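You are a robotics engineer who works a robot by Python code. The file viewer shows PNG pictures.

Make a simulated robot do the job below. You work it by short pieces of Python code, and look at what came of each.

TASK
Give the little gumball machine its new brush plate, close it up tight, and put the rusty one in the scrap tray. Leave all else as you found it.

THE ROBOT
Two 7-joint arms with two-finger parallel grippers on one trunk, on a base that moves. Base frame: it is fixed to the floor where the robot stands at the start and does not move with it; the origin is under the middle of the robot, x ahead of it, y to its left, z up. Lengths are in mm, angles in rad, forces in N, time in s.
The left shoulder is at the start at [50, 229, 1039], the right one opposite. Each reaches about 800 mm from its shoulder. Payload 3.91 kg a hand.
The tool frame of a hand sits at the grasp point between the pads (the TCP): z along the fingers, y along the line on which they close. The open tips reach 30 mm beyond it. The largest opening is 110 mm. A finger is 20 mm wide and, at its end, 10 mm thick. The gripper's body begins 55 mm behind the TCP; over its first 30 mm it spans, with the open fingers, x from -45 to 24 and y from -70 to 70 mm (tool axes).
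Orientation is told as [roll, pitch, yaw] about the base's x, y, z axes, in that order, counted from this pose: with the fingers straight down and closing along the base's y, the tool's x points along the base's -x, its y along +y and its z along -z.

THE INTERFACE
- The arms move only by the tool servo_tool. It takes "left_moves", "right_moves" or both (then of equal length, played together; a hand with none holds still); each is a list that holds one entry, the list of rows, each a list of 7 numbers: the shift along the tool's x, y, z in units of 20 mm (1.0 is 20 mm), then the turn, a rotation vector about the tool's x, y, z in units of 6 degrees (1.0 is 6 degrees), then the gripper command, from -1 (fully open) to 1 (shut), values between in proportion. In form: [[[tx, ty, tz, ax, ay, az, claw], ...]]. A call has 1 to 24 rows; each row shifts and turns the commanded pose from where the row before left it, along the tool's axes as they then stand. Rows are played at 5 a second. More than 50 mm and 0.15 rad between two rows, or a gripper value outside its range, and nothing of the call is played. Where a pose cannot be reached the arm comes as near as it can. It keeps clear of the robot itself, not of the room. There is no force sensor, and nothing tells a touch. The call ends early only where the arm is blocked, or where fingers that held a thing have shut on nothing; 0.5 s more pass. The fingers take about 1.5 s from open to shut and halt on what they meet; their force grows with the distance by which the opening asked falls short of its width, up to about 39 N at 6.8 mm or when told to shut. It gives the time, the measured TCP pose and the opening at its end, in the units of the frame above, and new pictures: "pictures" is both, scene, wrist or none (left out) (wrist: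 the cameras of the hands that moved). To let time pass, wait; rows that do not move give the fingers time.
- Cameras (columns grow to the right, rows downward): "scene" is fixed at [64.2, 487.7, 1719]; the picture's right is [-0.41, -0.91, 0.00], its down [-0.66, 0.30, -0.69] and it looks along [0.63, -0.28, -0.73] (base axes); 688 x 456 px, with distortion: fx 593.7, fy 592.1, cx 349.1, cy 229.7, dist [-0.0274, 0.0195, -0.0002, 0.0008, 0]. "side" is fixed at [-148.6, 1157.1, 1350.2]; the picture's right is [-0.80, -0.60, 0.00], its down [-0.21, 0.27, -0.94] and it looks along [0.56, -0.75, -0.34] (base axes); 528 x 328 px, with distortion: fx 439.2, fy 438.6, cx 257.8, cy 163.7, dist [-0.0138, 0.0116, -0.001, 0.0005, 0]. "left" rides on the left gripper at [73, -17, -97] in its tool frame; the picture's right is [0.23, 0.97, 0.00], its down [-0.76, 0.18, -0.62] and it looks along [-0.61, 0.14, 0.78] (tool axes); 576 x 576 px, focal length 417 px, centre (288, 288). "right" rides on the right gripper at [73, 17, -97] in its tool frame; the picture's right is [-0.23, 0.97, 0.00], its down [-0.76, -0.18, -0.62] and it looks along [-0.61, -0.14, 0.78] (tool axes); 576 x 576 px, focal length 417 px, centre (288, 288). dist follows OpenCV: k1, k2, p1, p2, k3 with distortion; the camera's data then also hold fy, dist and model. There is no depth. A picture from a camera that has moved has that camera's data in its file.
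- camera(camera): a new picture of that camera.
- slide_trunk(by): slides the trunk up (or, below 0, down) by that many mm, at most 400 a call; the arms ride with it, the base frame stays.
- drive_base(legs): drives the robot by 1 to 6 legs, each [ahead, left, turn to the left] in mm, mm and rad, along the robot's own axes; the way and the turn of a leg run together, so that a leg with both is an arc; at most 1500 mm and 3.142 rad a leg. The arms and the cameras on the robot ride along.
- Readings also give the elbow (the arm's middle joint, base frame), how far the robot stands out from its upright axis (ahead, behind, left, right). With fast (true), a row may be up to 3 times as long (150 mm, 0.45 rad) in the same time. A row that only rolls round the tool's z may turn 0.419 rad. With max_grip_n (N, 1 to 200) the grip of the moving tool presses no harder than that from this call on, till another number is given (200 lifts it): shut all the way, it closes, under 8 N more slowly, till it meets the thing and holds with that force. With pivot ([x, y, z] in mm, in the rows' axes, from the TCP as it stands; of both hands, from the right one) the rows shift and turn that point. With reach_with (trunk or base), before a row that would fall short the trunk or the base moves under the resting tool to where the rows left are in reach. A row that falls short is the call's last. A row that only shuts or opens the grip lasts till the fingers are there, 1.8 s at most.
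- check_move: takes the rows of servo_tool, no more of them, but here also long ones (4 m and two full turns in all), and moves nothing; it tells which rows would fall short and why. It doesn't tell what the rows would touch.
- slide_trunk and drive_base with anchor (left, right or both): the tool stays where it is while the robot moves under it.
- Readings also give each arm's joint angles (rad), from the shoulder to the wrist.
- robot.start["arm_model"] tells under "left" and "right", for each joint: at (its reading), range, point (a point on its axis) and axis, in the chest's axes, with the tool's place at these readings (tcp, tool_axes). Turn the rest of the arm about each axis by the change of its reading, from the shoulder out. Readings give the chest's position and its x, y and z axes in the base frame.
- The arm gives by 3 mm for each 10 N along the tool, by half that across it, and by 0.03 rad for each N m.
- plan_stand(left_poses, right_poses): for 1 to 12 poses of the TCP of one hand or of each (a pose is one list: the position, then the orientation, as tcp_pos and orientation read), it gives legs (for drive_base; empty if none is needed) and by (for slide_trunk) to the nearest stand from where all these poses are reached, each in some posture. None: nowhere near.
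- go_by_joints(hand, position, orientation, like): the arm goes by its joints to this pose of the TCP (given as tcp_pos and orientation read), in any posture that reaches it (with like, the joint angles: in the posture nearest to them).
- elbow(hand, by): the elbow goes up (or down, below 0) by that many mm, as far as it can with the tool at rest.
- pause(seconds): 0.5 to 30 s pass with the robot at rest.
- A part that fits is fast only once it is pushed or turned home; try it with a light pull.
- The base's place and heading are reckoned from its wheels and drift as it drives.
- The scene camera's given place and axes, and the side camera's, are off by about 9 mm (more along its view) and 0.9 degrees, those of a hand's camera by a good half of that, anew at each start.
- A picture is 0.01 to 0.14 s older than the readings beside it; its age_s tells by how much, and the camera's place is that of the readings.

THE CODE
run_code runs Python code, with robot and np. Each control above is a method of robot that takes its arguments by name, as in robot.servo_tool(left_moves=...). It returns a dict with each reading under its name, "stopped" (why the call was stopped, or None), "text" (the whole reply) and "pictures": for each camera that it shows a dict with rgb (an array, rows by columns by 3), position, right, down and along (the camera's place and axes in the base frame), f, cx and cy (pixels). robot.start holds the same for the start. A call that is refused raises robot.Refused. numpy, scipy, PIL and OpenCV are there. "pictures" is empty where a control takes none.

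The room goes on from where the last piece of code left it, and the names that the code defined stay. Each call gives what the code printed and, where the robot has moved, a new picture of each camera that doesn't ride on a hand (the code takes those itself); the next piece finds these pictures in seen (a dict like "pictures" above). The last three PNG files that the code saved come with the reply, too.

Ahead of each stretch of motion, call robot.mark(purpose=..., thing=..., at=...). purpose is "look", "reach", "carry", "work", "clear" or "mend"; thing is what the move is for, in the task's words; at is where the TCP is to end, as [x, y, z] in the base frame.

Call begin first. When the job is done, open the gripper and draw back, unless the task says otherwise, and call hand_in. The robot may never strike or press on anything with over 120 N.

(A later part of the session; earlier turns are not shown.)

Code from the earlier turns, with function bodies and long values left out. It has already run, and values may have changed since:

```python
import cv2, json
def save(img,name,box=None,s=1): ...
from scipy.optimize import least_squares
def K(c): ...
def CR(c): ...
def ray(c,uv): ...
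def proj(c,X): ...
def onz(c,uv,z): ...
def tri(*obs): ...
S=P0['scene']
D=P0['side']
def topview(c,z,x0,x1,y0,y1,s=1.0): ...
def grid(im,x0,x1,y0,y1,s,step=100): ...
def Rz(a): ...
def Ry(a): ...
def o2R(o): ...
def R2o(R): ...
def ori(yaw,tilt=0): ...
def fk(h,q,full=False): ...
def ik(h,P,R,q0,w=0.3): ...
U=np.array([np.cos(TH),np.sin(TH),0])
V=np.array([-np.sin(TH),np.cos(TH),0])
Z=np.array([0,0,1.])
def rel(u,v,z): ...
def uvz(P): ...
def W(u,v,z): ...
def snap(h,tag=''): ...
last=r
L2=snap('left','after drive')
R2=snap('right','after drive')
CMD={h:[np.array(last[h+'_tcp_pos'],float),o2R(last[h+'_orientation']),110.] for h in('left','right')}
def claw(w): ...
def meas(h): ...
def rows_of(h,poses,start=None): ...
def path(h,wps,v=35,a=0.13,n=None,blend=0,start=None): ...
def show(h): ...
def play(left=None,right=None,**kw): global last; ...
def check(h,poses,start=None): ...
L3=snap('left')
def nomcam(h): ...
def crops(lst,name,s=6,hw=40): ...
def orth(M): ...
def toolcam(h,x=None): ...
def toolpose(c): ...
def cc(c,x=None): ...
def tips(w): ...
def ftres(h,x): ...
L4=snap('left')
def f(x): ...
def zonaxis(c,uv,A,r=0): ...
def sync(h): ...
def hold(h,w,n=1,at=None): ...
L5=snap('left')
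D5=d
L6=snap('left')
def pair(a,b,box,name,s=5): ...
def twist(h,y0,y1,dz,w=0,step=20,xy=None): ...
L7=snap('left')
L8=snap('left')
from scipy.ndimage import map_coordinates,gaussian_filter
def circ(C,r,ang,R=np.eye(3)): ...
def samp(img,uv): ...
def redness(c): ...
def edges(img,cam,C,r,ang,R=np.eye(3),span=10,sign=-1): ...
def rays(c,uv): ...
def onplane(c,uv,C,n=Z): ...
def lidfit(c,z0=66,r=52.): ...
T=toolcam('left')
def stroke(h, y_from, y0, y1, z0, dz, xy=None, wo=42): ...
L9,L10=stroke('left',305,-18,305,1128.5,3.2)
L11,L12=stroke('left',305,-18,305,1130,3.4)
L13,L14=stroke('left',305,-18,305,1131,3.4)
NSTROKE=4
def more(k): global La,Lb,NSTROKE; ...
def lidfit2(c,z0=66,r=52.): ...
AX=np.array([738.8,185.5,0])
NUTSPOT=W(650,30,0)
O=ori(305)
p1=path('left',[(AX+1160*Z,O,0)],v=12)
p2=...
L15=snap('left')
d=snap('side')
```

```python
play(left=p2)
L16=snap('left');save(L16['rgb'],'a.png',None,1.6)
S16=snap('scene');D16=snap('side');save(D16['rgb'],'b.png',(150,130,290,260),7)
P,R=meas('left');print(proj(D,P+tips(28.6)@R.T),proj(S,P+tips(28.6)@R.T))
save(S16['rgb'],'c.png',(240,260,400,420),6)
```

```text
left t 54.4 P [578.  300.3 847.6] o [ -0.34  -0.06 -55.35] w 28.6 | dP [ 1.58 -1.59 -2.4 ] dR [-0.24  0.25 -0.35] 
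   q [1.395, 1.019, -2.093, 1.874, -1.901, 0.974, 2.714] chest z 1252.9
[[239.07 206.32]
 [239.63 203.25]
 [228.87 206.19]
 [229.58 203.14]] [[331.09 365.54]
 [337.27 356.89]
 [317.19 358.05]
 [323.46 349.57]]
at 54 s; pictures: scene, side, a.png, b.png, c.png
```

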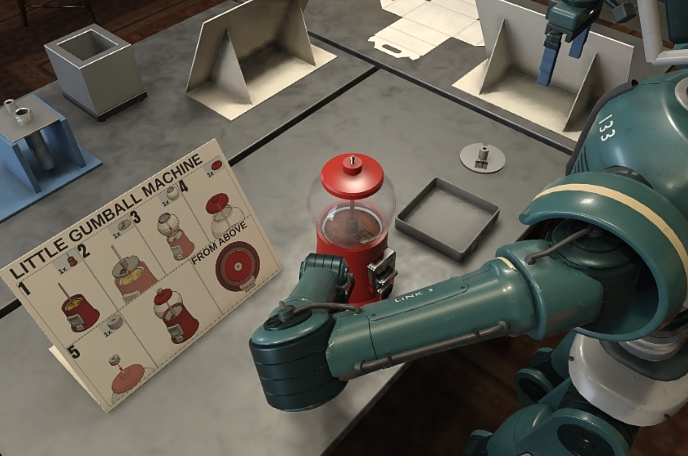

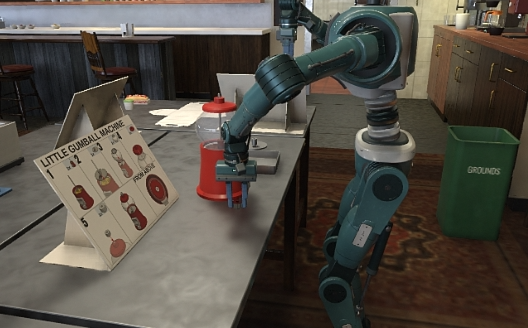

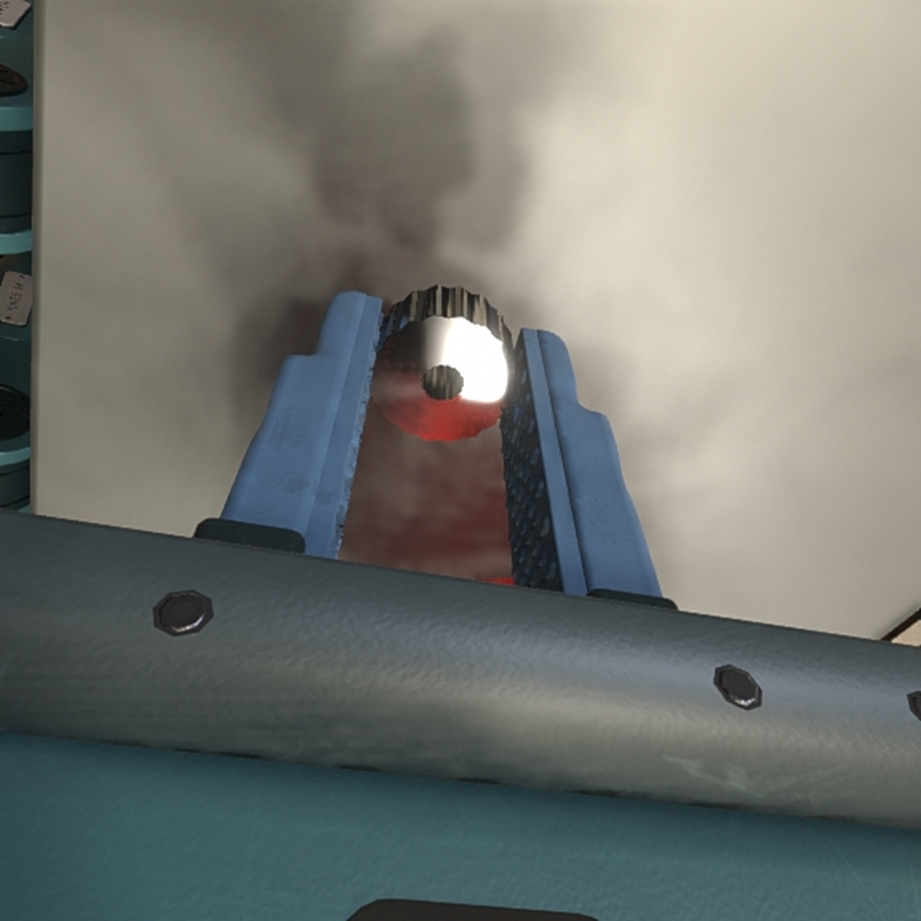

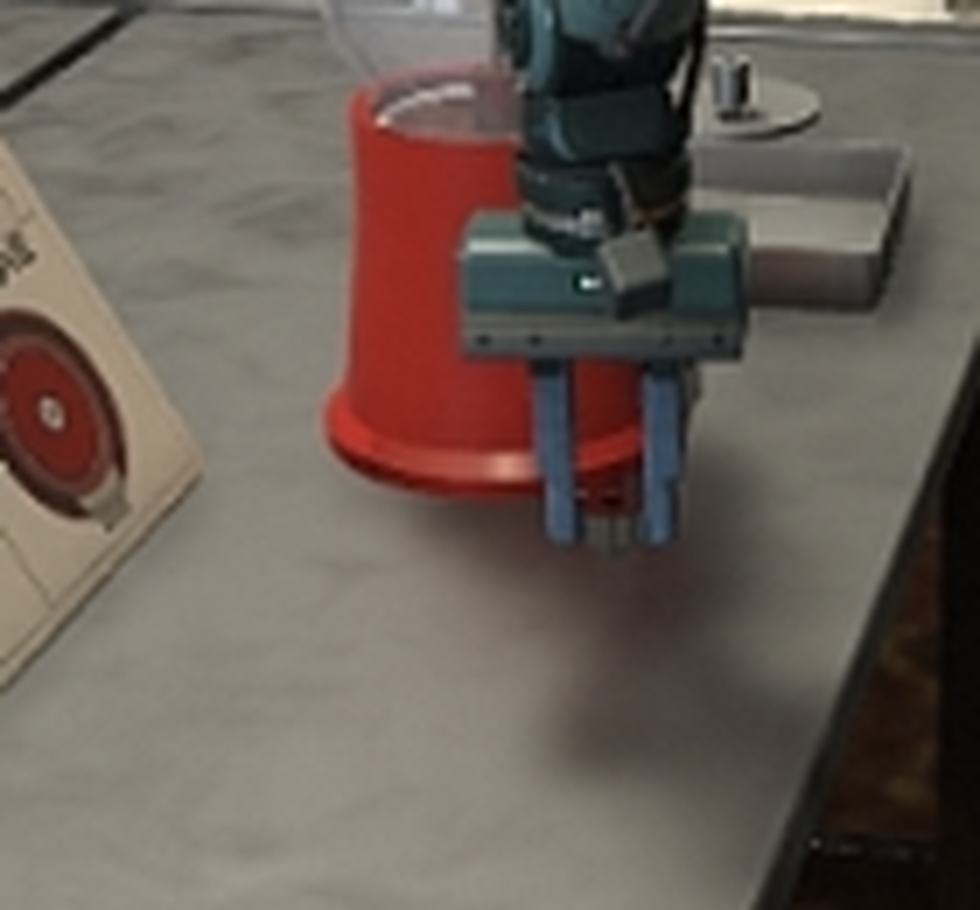

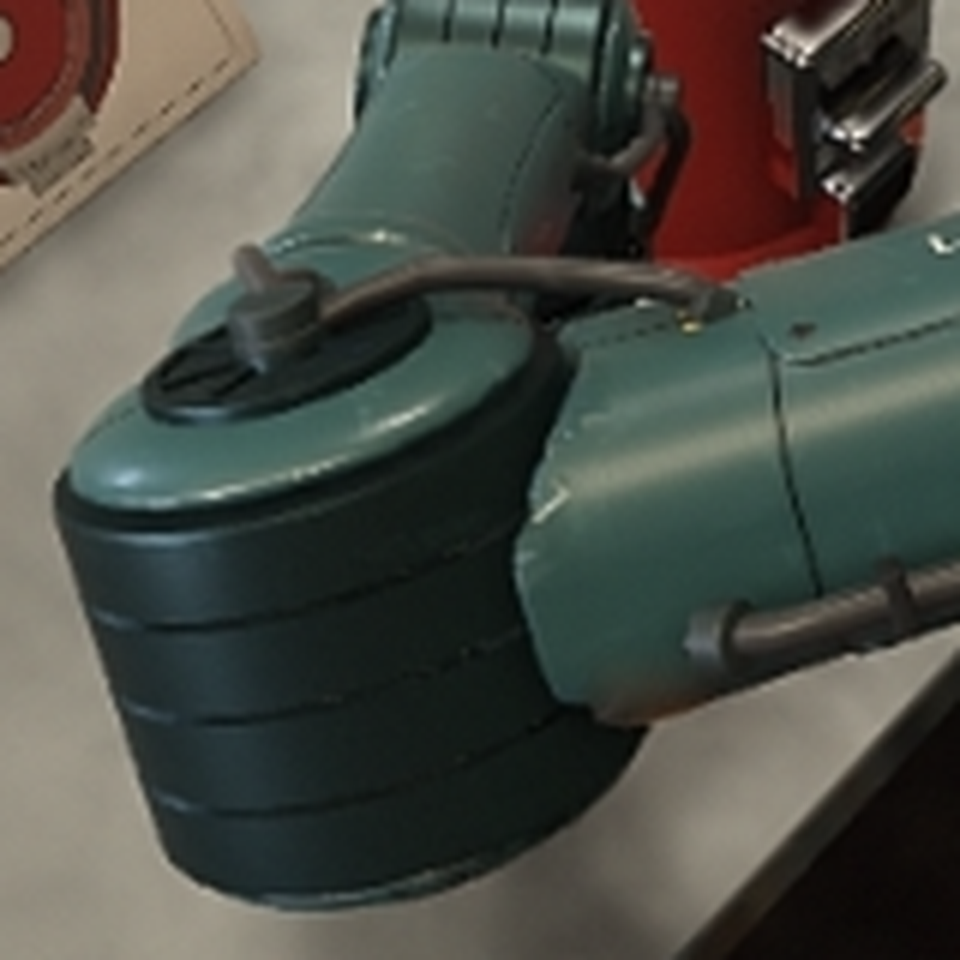

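```python
def q16(c,p,z): return uvz(onz(cc(c),np.array(p)/1.6,z))[:2]
for z in(760,770,780):
    print(z,'edge',q16(L16,(41,20),z),q16(L16,(33,500),z),q16(L15,(120,20),z),q16(L15,(85,510),z),q16(R2,(92,102),z),q16(R2,(460,2),z))
    print('   card',q16(L16,(885,640),z),q16(L16,(920,608),z),q16(L15,(691,36),z),q16(L8,(703,38),z),q16(L4,(654,184),z),q16(L3,(920,156),z),q16(L7,(0,148),z))
    print('   foot',q16(L2,(547,438),z),q16(L4,(735,391),z),q16(L6,(622,466),z),'seam',q16(L2,(100,473),z),q16(L15,(718,614),z),q16(L3,(425,572),z))
print('nut bottom',onplane(T,[(445/1.6,286/1.6)],[15.7,0,0],np.array([1.,0,0])),'top',onplane(T,[(442.5/1.6,382/1.6)],[0.7,0,0],np.array([1.,0,0])))
# plane sweep with the table's marbling
def hp(a): a=cv2.cvtColor(a,cv2.COLOR_RGB2GRAY).astype(float);return gaussian_filter(a,1.5)-gaussian_filter(a,10)
def tv(c,z,ur,vr):
    uu,vv=np.meshgrid(np.arange(*ur),np.arange(*vr),indexing='ij');P=uu[...,None]*U+vv[...,None]*V+z*Z
    uv=proj(c,P.reshape(-1,3)).reshape(*uu.shape,2).astype(np.float32)-0.5
    return cv2.remap(c['rgb'],uv[...,0],uv[...,1],cv2.INTER_LINEAR)
for z in(760,770,780):
    a=hp(tv(cc(R2),z,(800,1000),(-620,-440)));b=hp(tv(cc(L2),z,(800,1000),(-620,-440)))
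    a=hp(tv(cc(R2),z,(810,960),(-560,-440)));b=hp(tv(cc(L2),z,(790,980),(-580,-420)))
    m=cv2.matchTemplate(b.astype(np.float32),a.astype(np.float32),cv2.TM_CCOEFF_NORMED);print(z,m.max(),np.array(np.unravel_index(m.argmax(),m.shape))-20)
```

```text
760 edge [542.1   43.36] [ 540.96 -121.31] [ 541.24 -202.55] [ 541.69 -658.02] [ 553.14 -793.94] [ 554.64 -534.91]
   card [898.65 -63.48] [895.52 -40.23] [875.62 -74.17] [873.63 -72.82] [880.46 -67.09] [882.55 161.2 ] [867.84 131.84]
   foot [1082.8   -61.73] [1078.69  -73.47] [1082.73  -66.5 ] seam [1247.03 -540.81] [1237.43 -545.63] [1248.97 -313.71]
770 edge [546.73  46.31] [ 545.65 -109.44] [ 544.94 -199.97] [ 545.39 -646.25] [ 552.45 -788.69] [ 553.93 -534.73]
   card [883.98 -54.74] [881.01 -32.76] [872.58 -74.19] [870.39 -72.89] [876.55 -67.81] [878.71 155.54] [866.52 124.99]
   foot [1075.78  -64.99] [1070.7   -74.06] [1074.04  -67.77] seam [1237.18 -535.79] [1227.08 -536.13] [1238.23 -310.42]
780 edge [551.35  49.26] [550.34 -97.58] [ 548.64 -197.4 ] [ 549.08 -634.48] [ 551.77 -783.45] [ 553.22 -534.55]
   card [869.3  -46.01] [866.5  -25.28] [869.53 -74.2 ] [867.15 -72.96] [872.64 -68.53] [874.87 149.88] [865.19 118.15]
   foot [1068.77  -68.25] [1062.71  -74.66] [1065.36  -69.05] seam [1227.32 -530.76] [1216.74 -526.63] [1227.49 -307.14]
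nut bottom [[15.7  -3.   29.08]] top [[ 0.7  -0.12 17.48]]
760 0.40744495 [-19   7]
770 0.35924184 [ 1 -4]
780 0.31464967 [4 0]
at 54 s; pictures: none, as the robot has not moved
```

```python
p=path('left',[(NUTSPOT+816*Z,O,0)],v=16);p+=path('left',[(NUTSPOT+807*Z,O,0)],v=5,start=p[-1])
play(left=p)
L17=snap('left');save(L17['rgb'],'a.png',None,1.6)
d=snap('side');save(d['rgb'],'b.png',(190,170,280,250),10)
```

```text
left t 55.9 P [577.8 302.2 814.7] o [ -0.17   0.11 -55.29] w 28.5 | dP [1.38 0.31 7.7 ] dR [-0.    0.21 -0.29] 
   q [1.278, 0.976, -2.046, 1.785, -1.946, 0.93, 2.71] chest z 1253.0
at 56 s; pictures: scene, side, a.png, b.png
```

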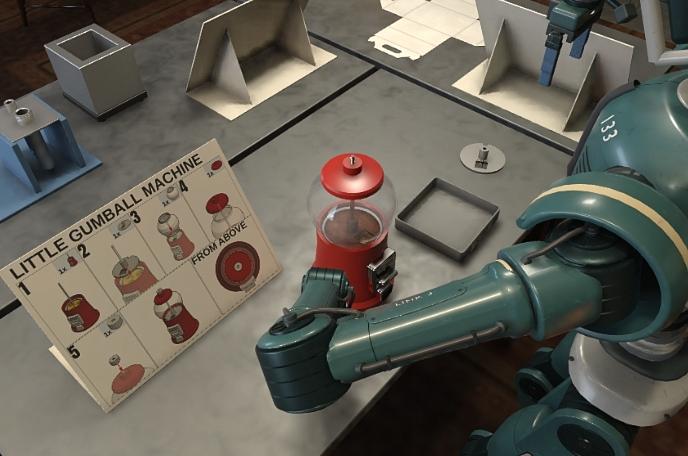

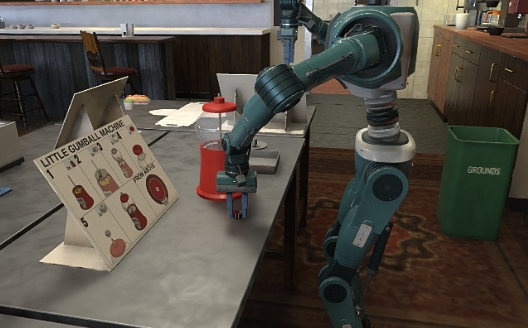

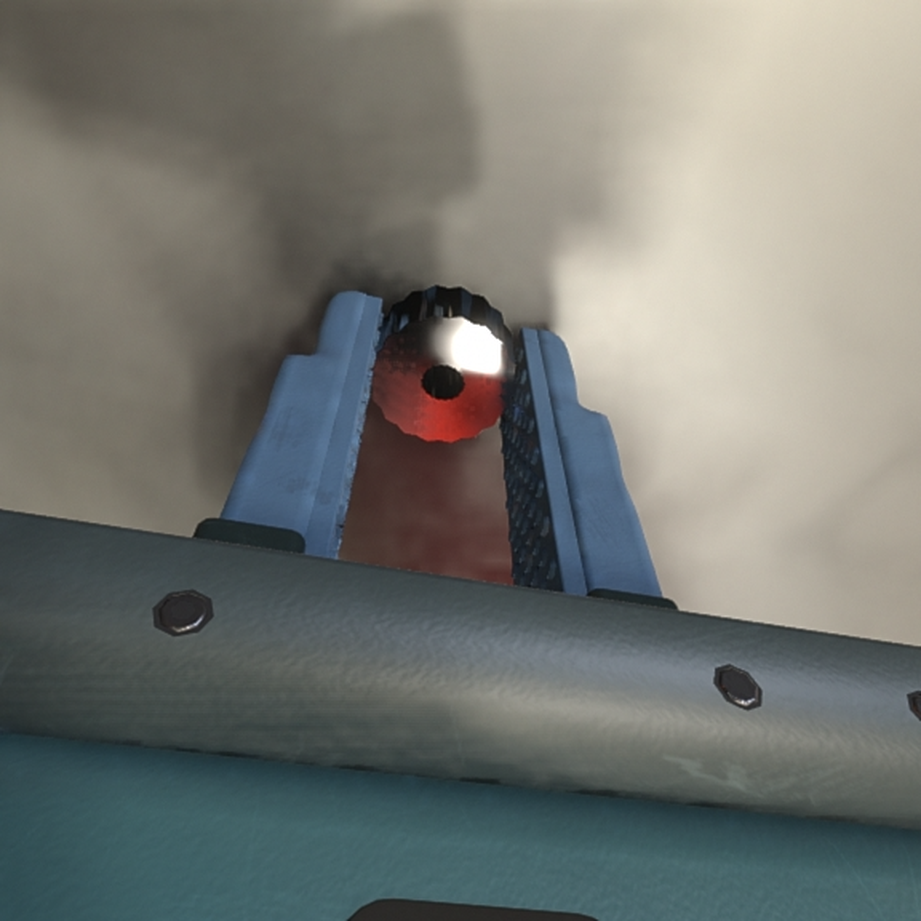

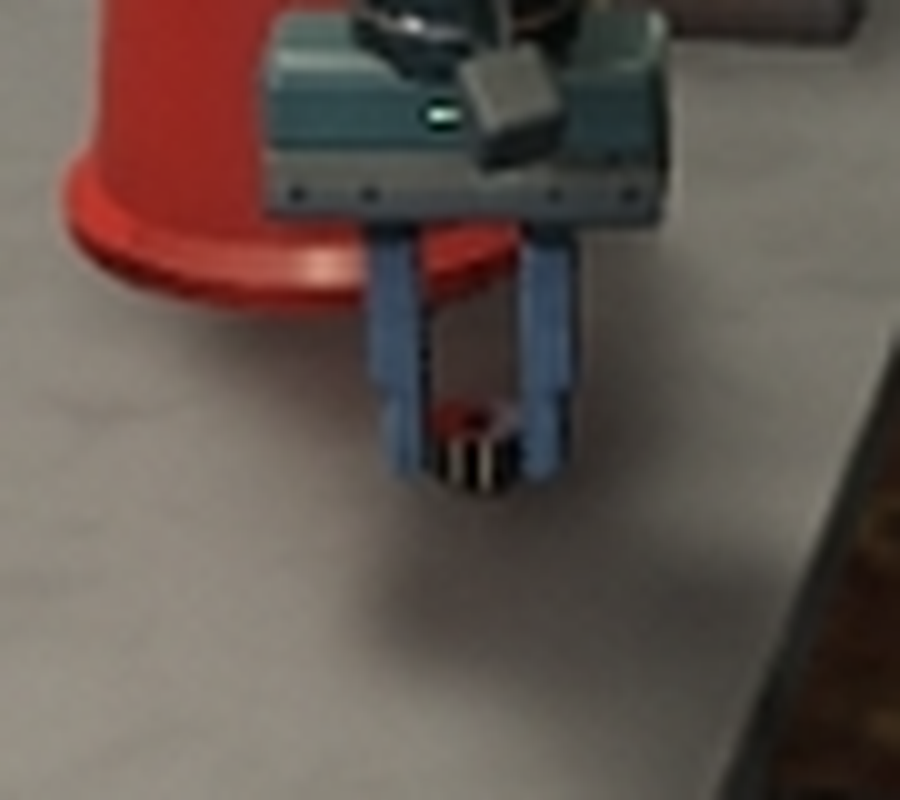

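```python
TZ=781.5
robot.mark(purpose='clear',thing='top nut',at=(NUTSPOT+860*Z).round().tolist())
p=path('left',[(NUTSPOT+815.5*Z,O,0)],n=2);p+=hold('left',50,1,p[-1])
play(left=p)
L18=snap('left');NUTPUT=list(CMD['left'])
robot.mark(purpose='reach',thing='red lid',at=(AX+1111*Z).round().tolist())
p=path('left',[(NUTSPOT+1030*Z,O,50),(W(690,-10,1150),O,50),(AX+1175*Z,O,50),(AX+1140*Z,O,50)],v=42,blend=0.9)
play(left=p)
L19=snap('left');save(L19['rgb'],'a.png',None,1.6);pair(L17,L18,(190,130,370,300),'b.png',4)
print(lidfit2(L19,74)[:2])
```

```text
left t 57.0 P [578.6 302.  813.2] o [ -0.17   0.17 -55.29] w 50.6 | dP [ 2.18  0.11 -2.3 ] dR [ 0.04  0.24 -0.29] 
   q [1.276, 0.977, -2.044, 1.791, -1.951, 0.932, 2.716] chest z 1253.4
left t 60.3 P [ 740.2  184.9 1136.8] o [ -0.29   0.17 -55.29] w 50.6 | dP [ 1.4 -0.6 -3.2] dR [-0.02  0.33 -0.29] 
   q [1.848, 0.546, -1.707, 1.658, -1.33, 1.566, 2.829] chest z 1253.2
(array([ 0.59, -1.53, 73.41]), np.float64(0.23288051435834944))
at 60 s; pictures: scene, side, a.png, b.png
```

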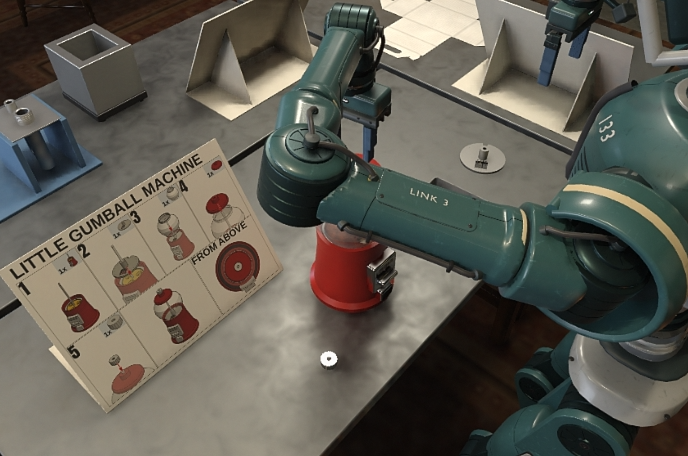

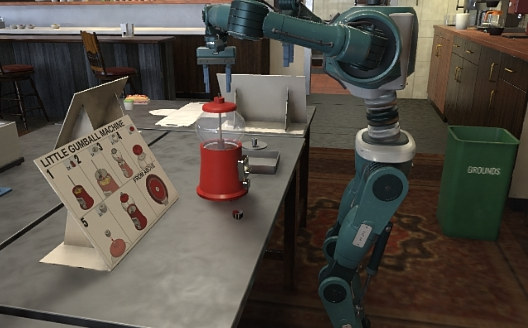

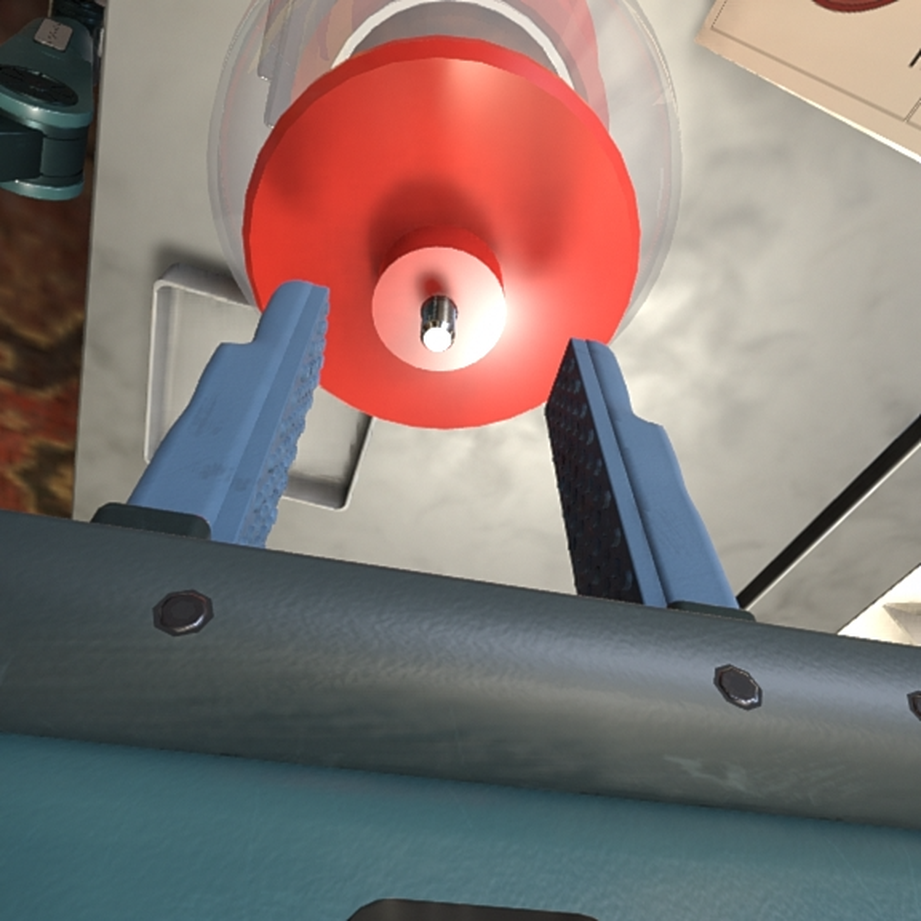

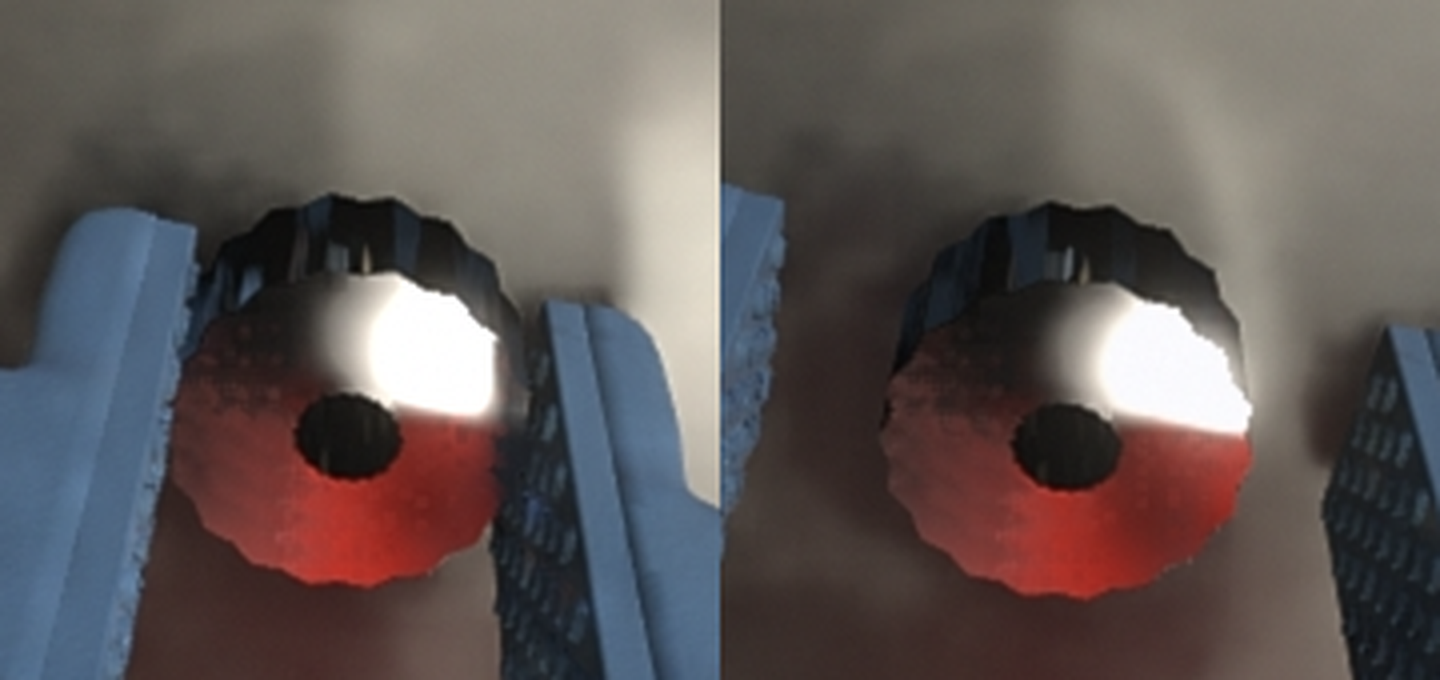

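```python
EX=np.array([1.,0,0])
kt=onplane(T,[(439/1.6,306/1.6)],[0.7,0,0],EX)[0];print('knob top',kt,'r',np.linalg.norm(onplane(T,[(372/1.6,306/1.6)],kt)[0]-kt))
print('rod top',onplane(T,[(436/1.6,338/1.6)],[0.7,0,0],EX))
kn=onplane(T,[(447/1.6,247/1.6)],kt)[0];print('near',kn,'foot',onplane(T,[(449/1.6,226/1.6)],kn,EX))
AXL=AX+O@np.array([0,-1.2,0])
zg=1140-(kt[2]-30)-11.5;print(zg)
p=path('left',[(AXL+zg*Z,O,50)],v=12);p+=hold('left',0,1,p[-1])
play(left=p)
L20=snap('left');LIDGRIP=list(CMD['left']);print(lidfit2(L20,47)[:2])
save(L20['rgb'],'b.png',None,1.6)
if 26<last['left_width']<37:
    robot.mark(purpose='carry',thing='red lid: lift off and set aside',at=W(760,50,840).round().tolist())
    play(left=path('left',[(AXL+(zg+70)*Z,O,0)],v=14))
    L21=snap('left');save(L21['rgb'],'a.png',None,1.6);print(lidfit2(L21,47)[:2])
    D21=snap('side');pair(D5,D21,(175,50,275,210),'c.png',6)
```

```text
knob top [ 0.7  -1.82 50.81] r 16.073008260779023
rod top [[ 0.7  -2.03 34.93]]
near [15.26 -2.94 50.81] foot [[15.26 -2.72 64.32]]
1107.6880806168379
left t 62.1 P [ 739.4  185.4 1105.8] o [ -0.11   0.06 -55.29] w 31.2 | dP [ 1.58  0.59 -1.89] dR [-0.02  0.13 -0.29] 
   q [1.798, 0.553, -1.735, 1.686, -1.382, 1.508, 2.845] chest z 1253.2
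(array([ 0.99, -0.05, 42.03]), np.float64(0.20537245502202595))
left t 63.8 P [ 738.1  184.9 1176.9] o [ -0.17   0.06 -55.29] w 31.2 | dP [ 0.28  0.09 -0.79] dR [-0.05  0.17 -0.29] 
   q [1.901, 0.538, -1.662, 1.627, -1.281, 1.639, 2.819] chest z 1253.1
(array([ 0.96, -0.06, 41.96]), np.float64(0.19408909759423665))
at 64 s; pictures: scene, side, b.png, a.png, c.png
```

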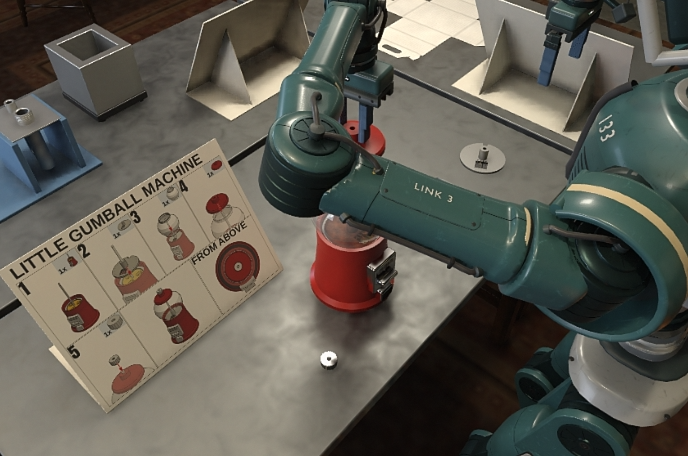

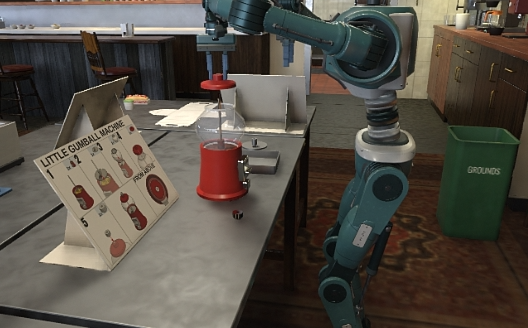

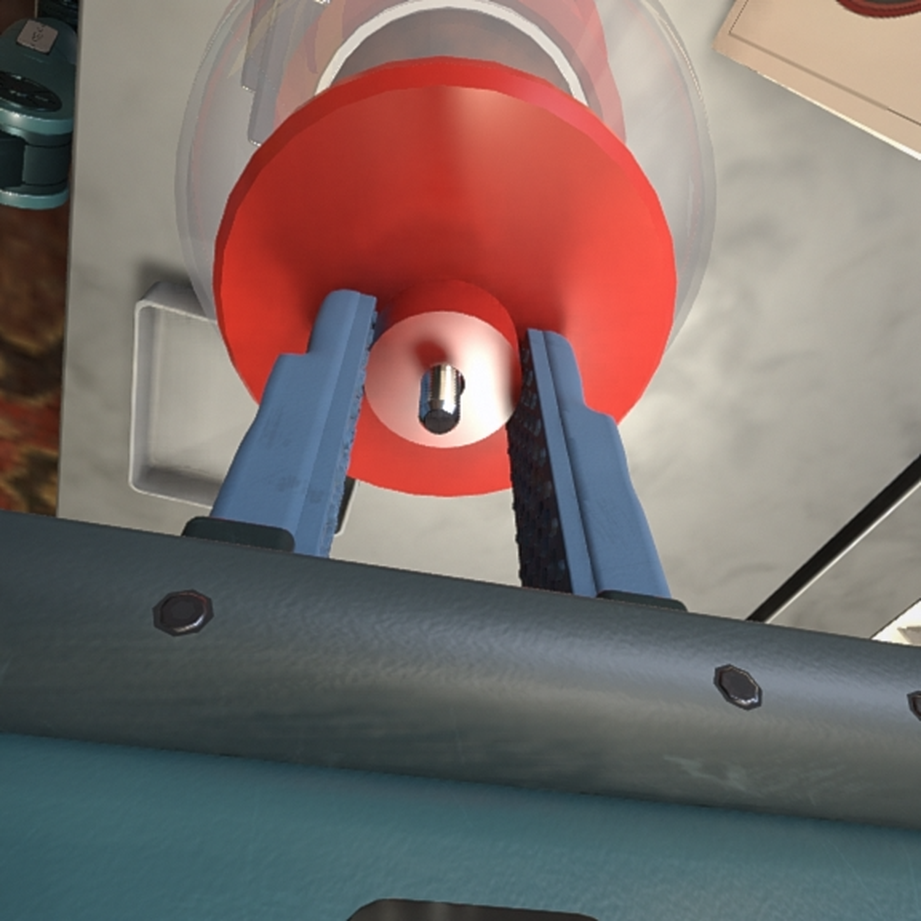

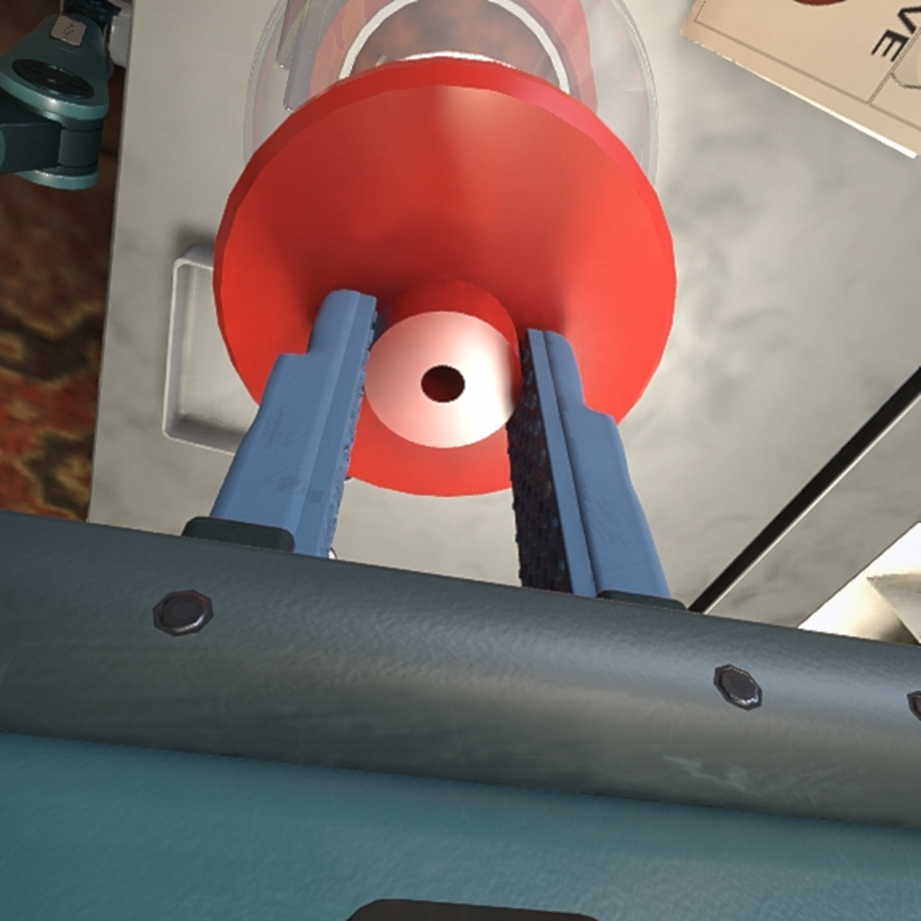

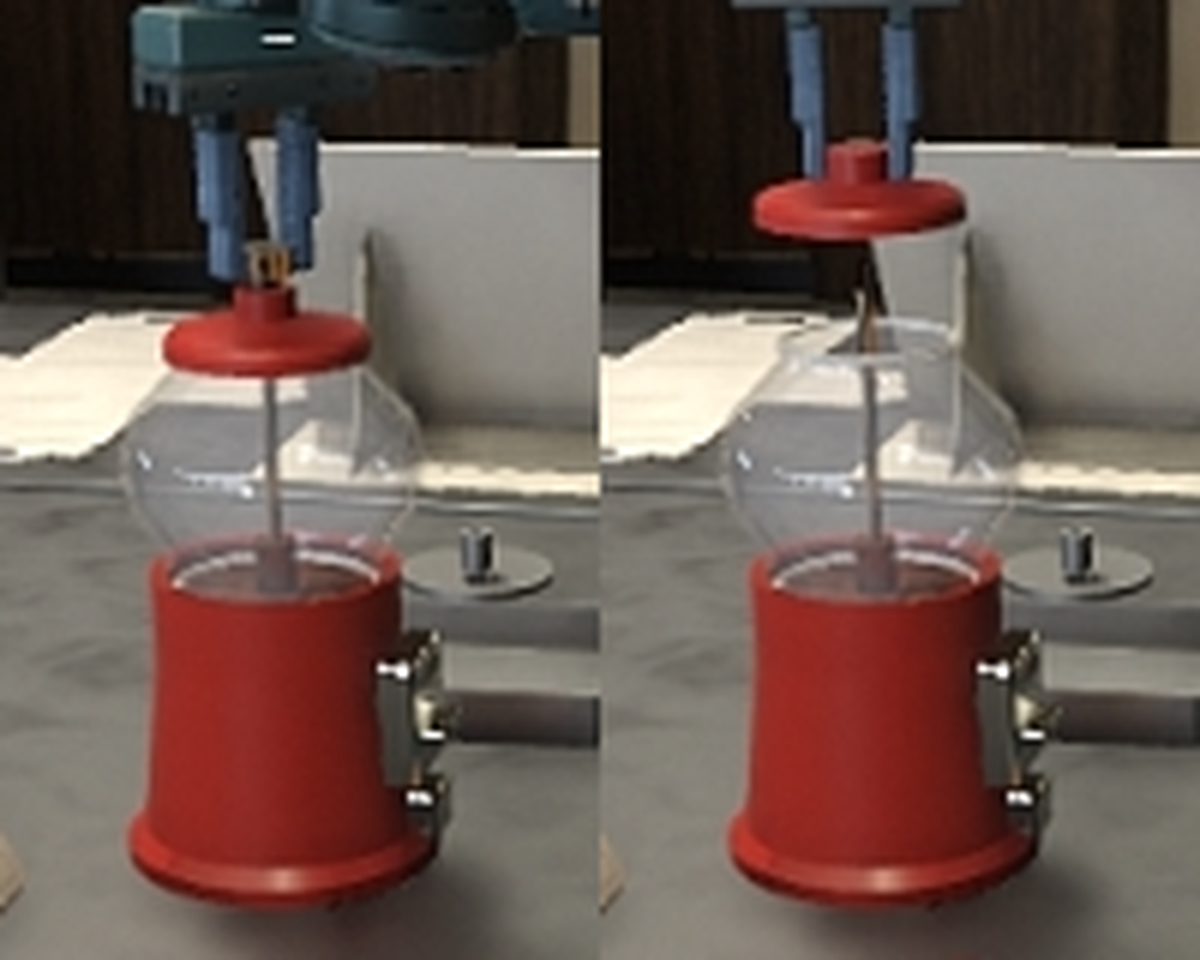

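```python
LIDSPOT=W(755,50,0)
print('lid bottom',onplane(T,[(455/1.6,57/1.6)],[52,0,0],EX))
p=path('left',[(W(750,35,1178),O,0),(LIDSPOT+1060*Z,O,0),(LIDSPOT+850*Z,O,0)],v=42,blend=1.2)
p+=path('left',[(LIDSPOT+835*Z,O,0)],v=7,start=p[-1])
check('left',p)
play(left=p)
L22=snap('left');save(L22['rgb'],'a.png',None,1.6)
S22=snap('scene');D22=snap('side');save(D22['rgb'],'b.png',(160,80,270,230),7);save(S22['rgb'],'c.png',(295,140,410,260),8)
```

```text
lid bottom [[52.   -9.13 50.  ]]
every row is in reach
left t 67.7 P [665.5 364.8 831.7] o [ -0.17   0.06 -55.29] w 31.0 | dP [ 2.37  0.41 -3.3 ] dR [-0.05  0.17 -0.29] 
   q [1.292, 0.824, -1.908, 1.396, -1.684, 1.012, 2.372] chest z 1253.0
at 68 s; pictures: scene, side, a.png, b.png, c.png
```

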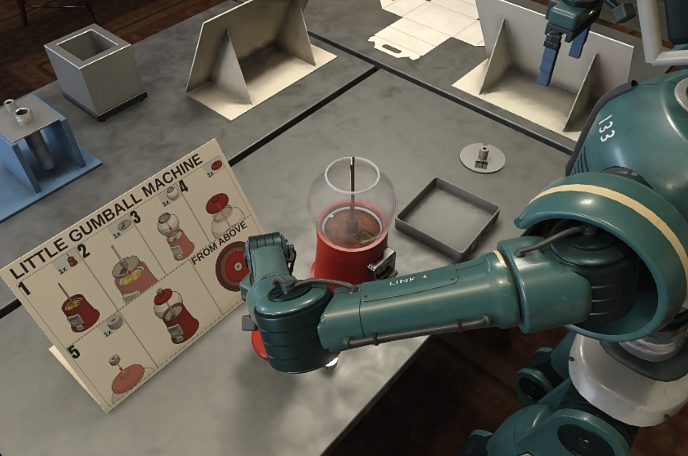

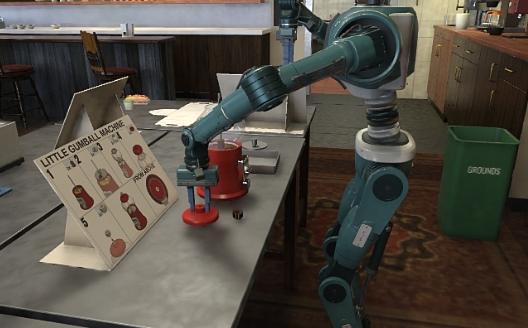

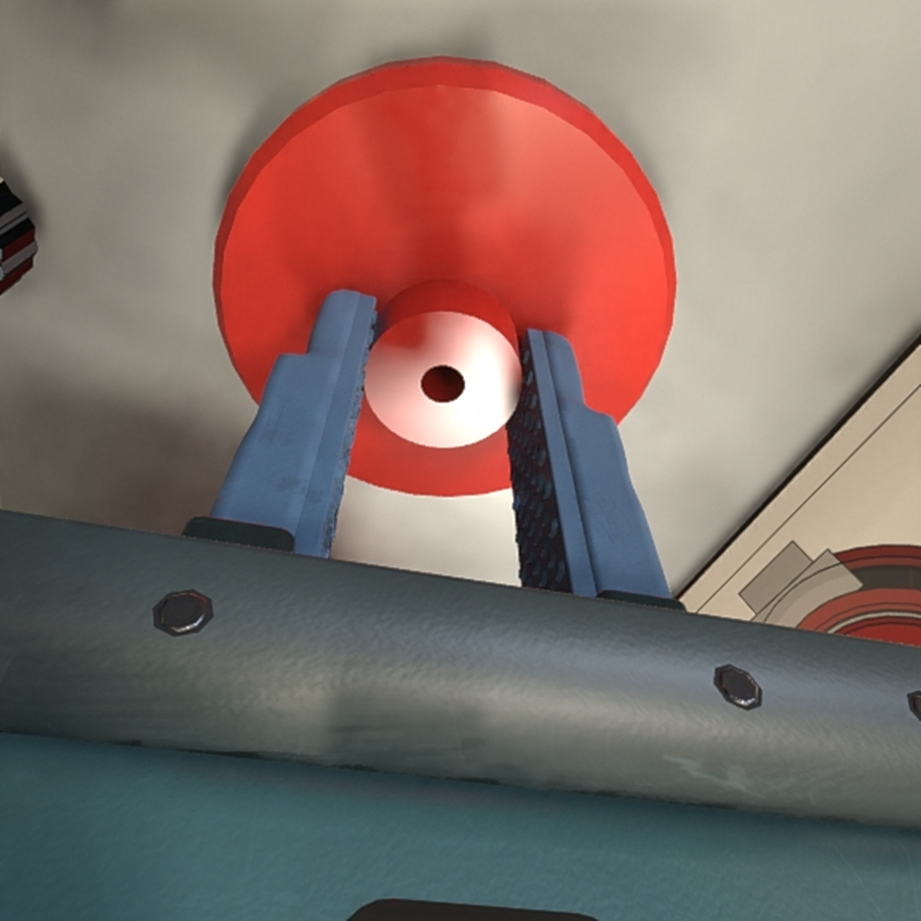

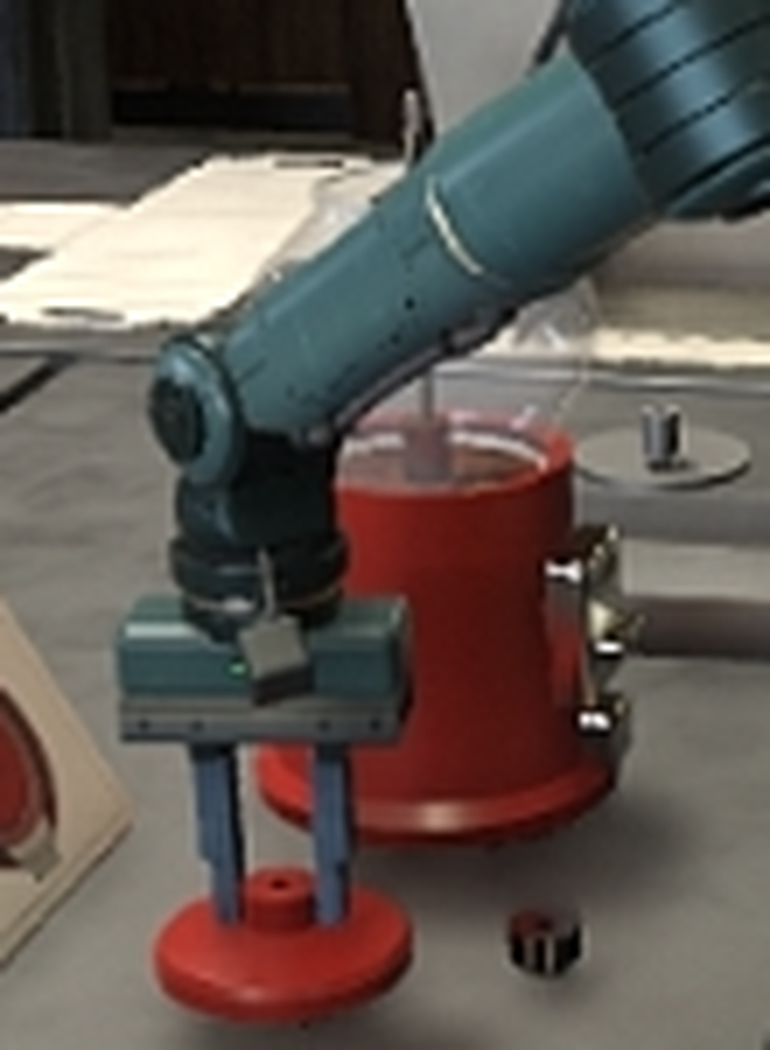

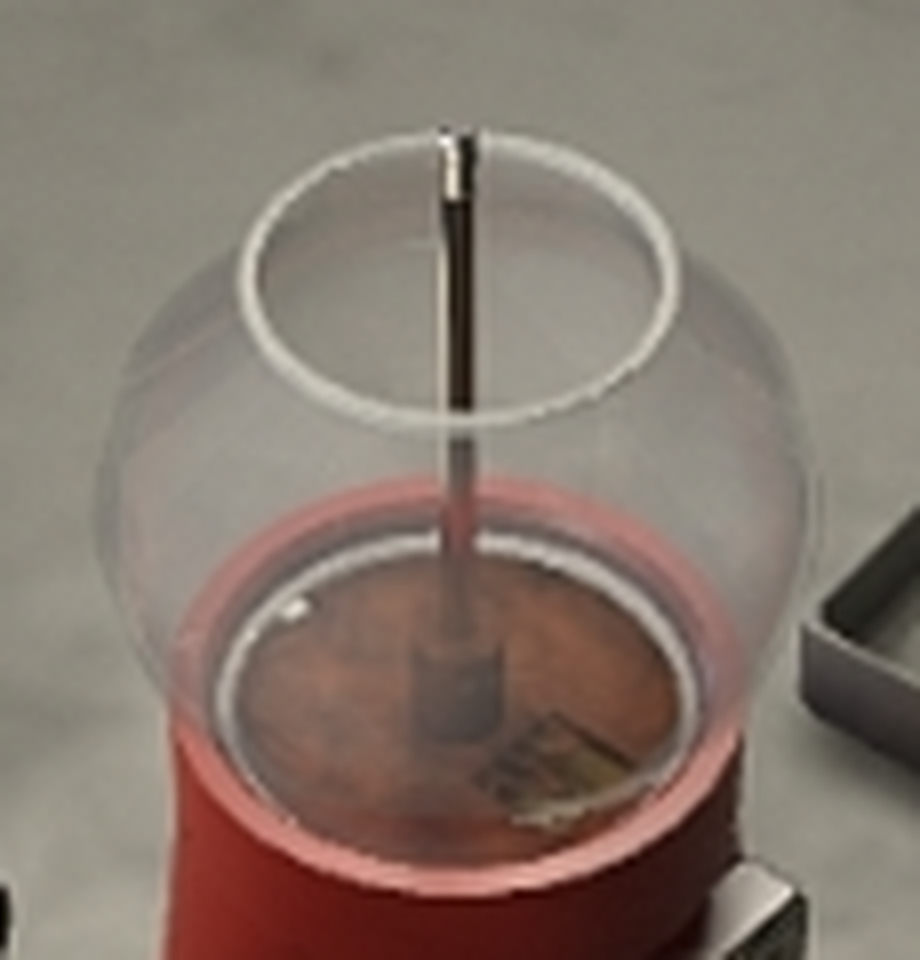

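```python
p=path('left',[(LIDSPOT+833*Z,O,0)],n=1)
play(left=p)
robot.mark(purpose='clear',thing='red lid',at=(LIDSPOT+880*Z).round().tolist())
play(left=hold('left',52,1))
L23=snap('left');LIDPUT=list(CMD['left']);print(lidfit2(L23,42)[:2])
robot.mark(purpose='reach',thing='glass globe',at=(AXL+1085*Z).round().tolist())
p=path('left',[(LIDSPOT+1050*Z,O,75),(W(750,10,1160),O,95),(AXL+1175*Z,O,110),(AXL+1125*Z,O,110)],v=42,blend=0.9)
play(left=p)
L24=snap('left');save(L24['rgb'],'a.png',None,2)
D24=snap('side');save(D24['rgb'],'b.png',(180,60,260,160),10)
```

```text
left t 68.2 P [666.4 364.5 830.7] o [ -0.17   0.06 -55.29] w 31.0 | dP [ 3.27  0.11 -2.3 ] dR [-0.05  0.17 -0.29] 
   q [1.288, 0.822, -1.908, 1.393, -1.684, 1.009, 2.37] chest z 1253.0
left t 69.0 P [666.4 364.4 830.7] o [ -0.17   0.06 -55.29] w 52.0 | dP [ 3.27  0.01 -2.3 ] dR [-0.05  0.17 -0.29] 
   q [1.288, 0.822, -1.908, 1.391, -1.684, 1.009, 2.37] chest z 1253.0
(array([ 1.27, -0.3 , 43.03]), np.float64(0.2695093718682706))
left t 72.4 P [ 739.2  184.4 1123.3] o [ -0.06  -0.11 -55.46] w 109.1 | dP [ 1.38 -0.41 -1.7 ] dR [-0.13 -0.02 -0.46] 
   q [1.826, 0.555, -1.712, 1.681, -1.356, 1.541, 2.84] chest z 1251.8
at 72 s; pictures: scene, side, a.png, b.png
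```

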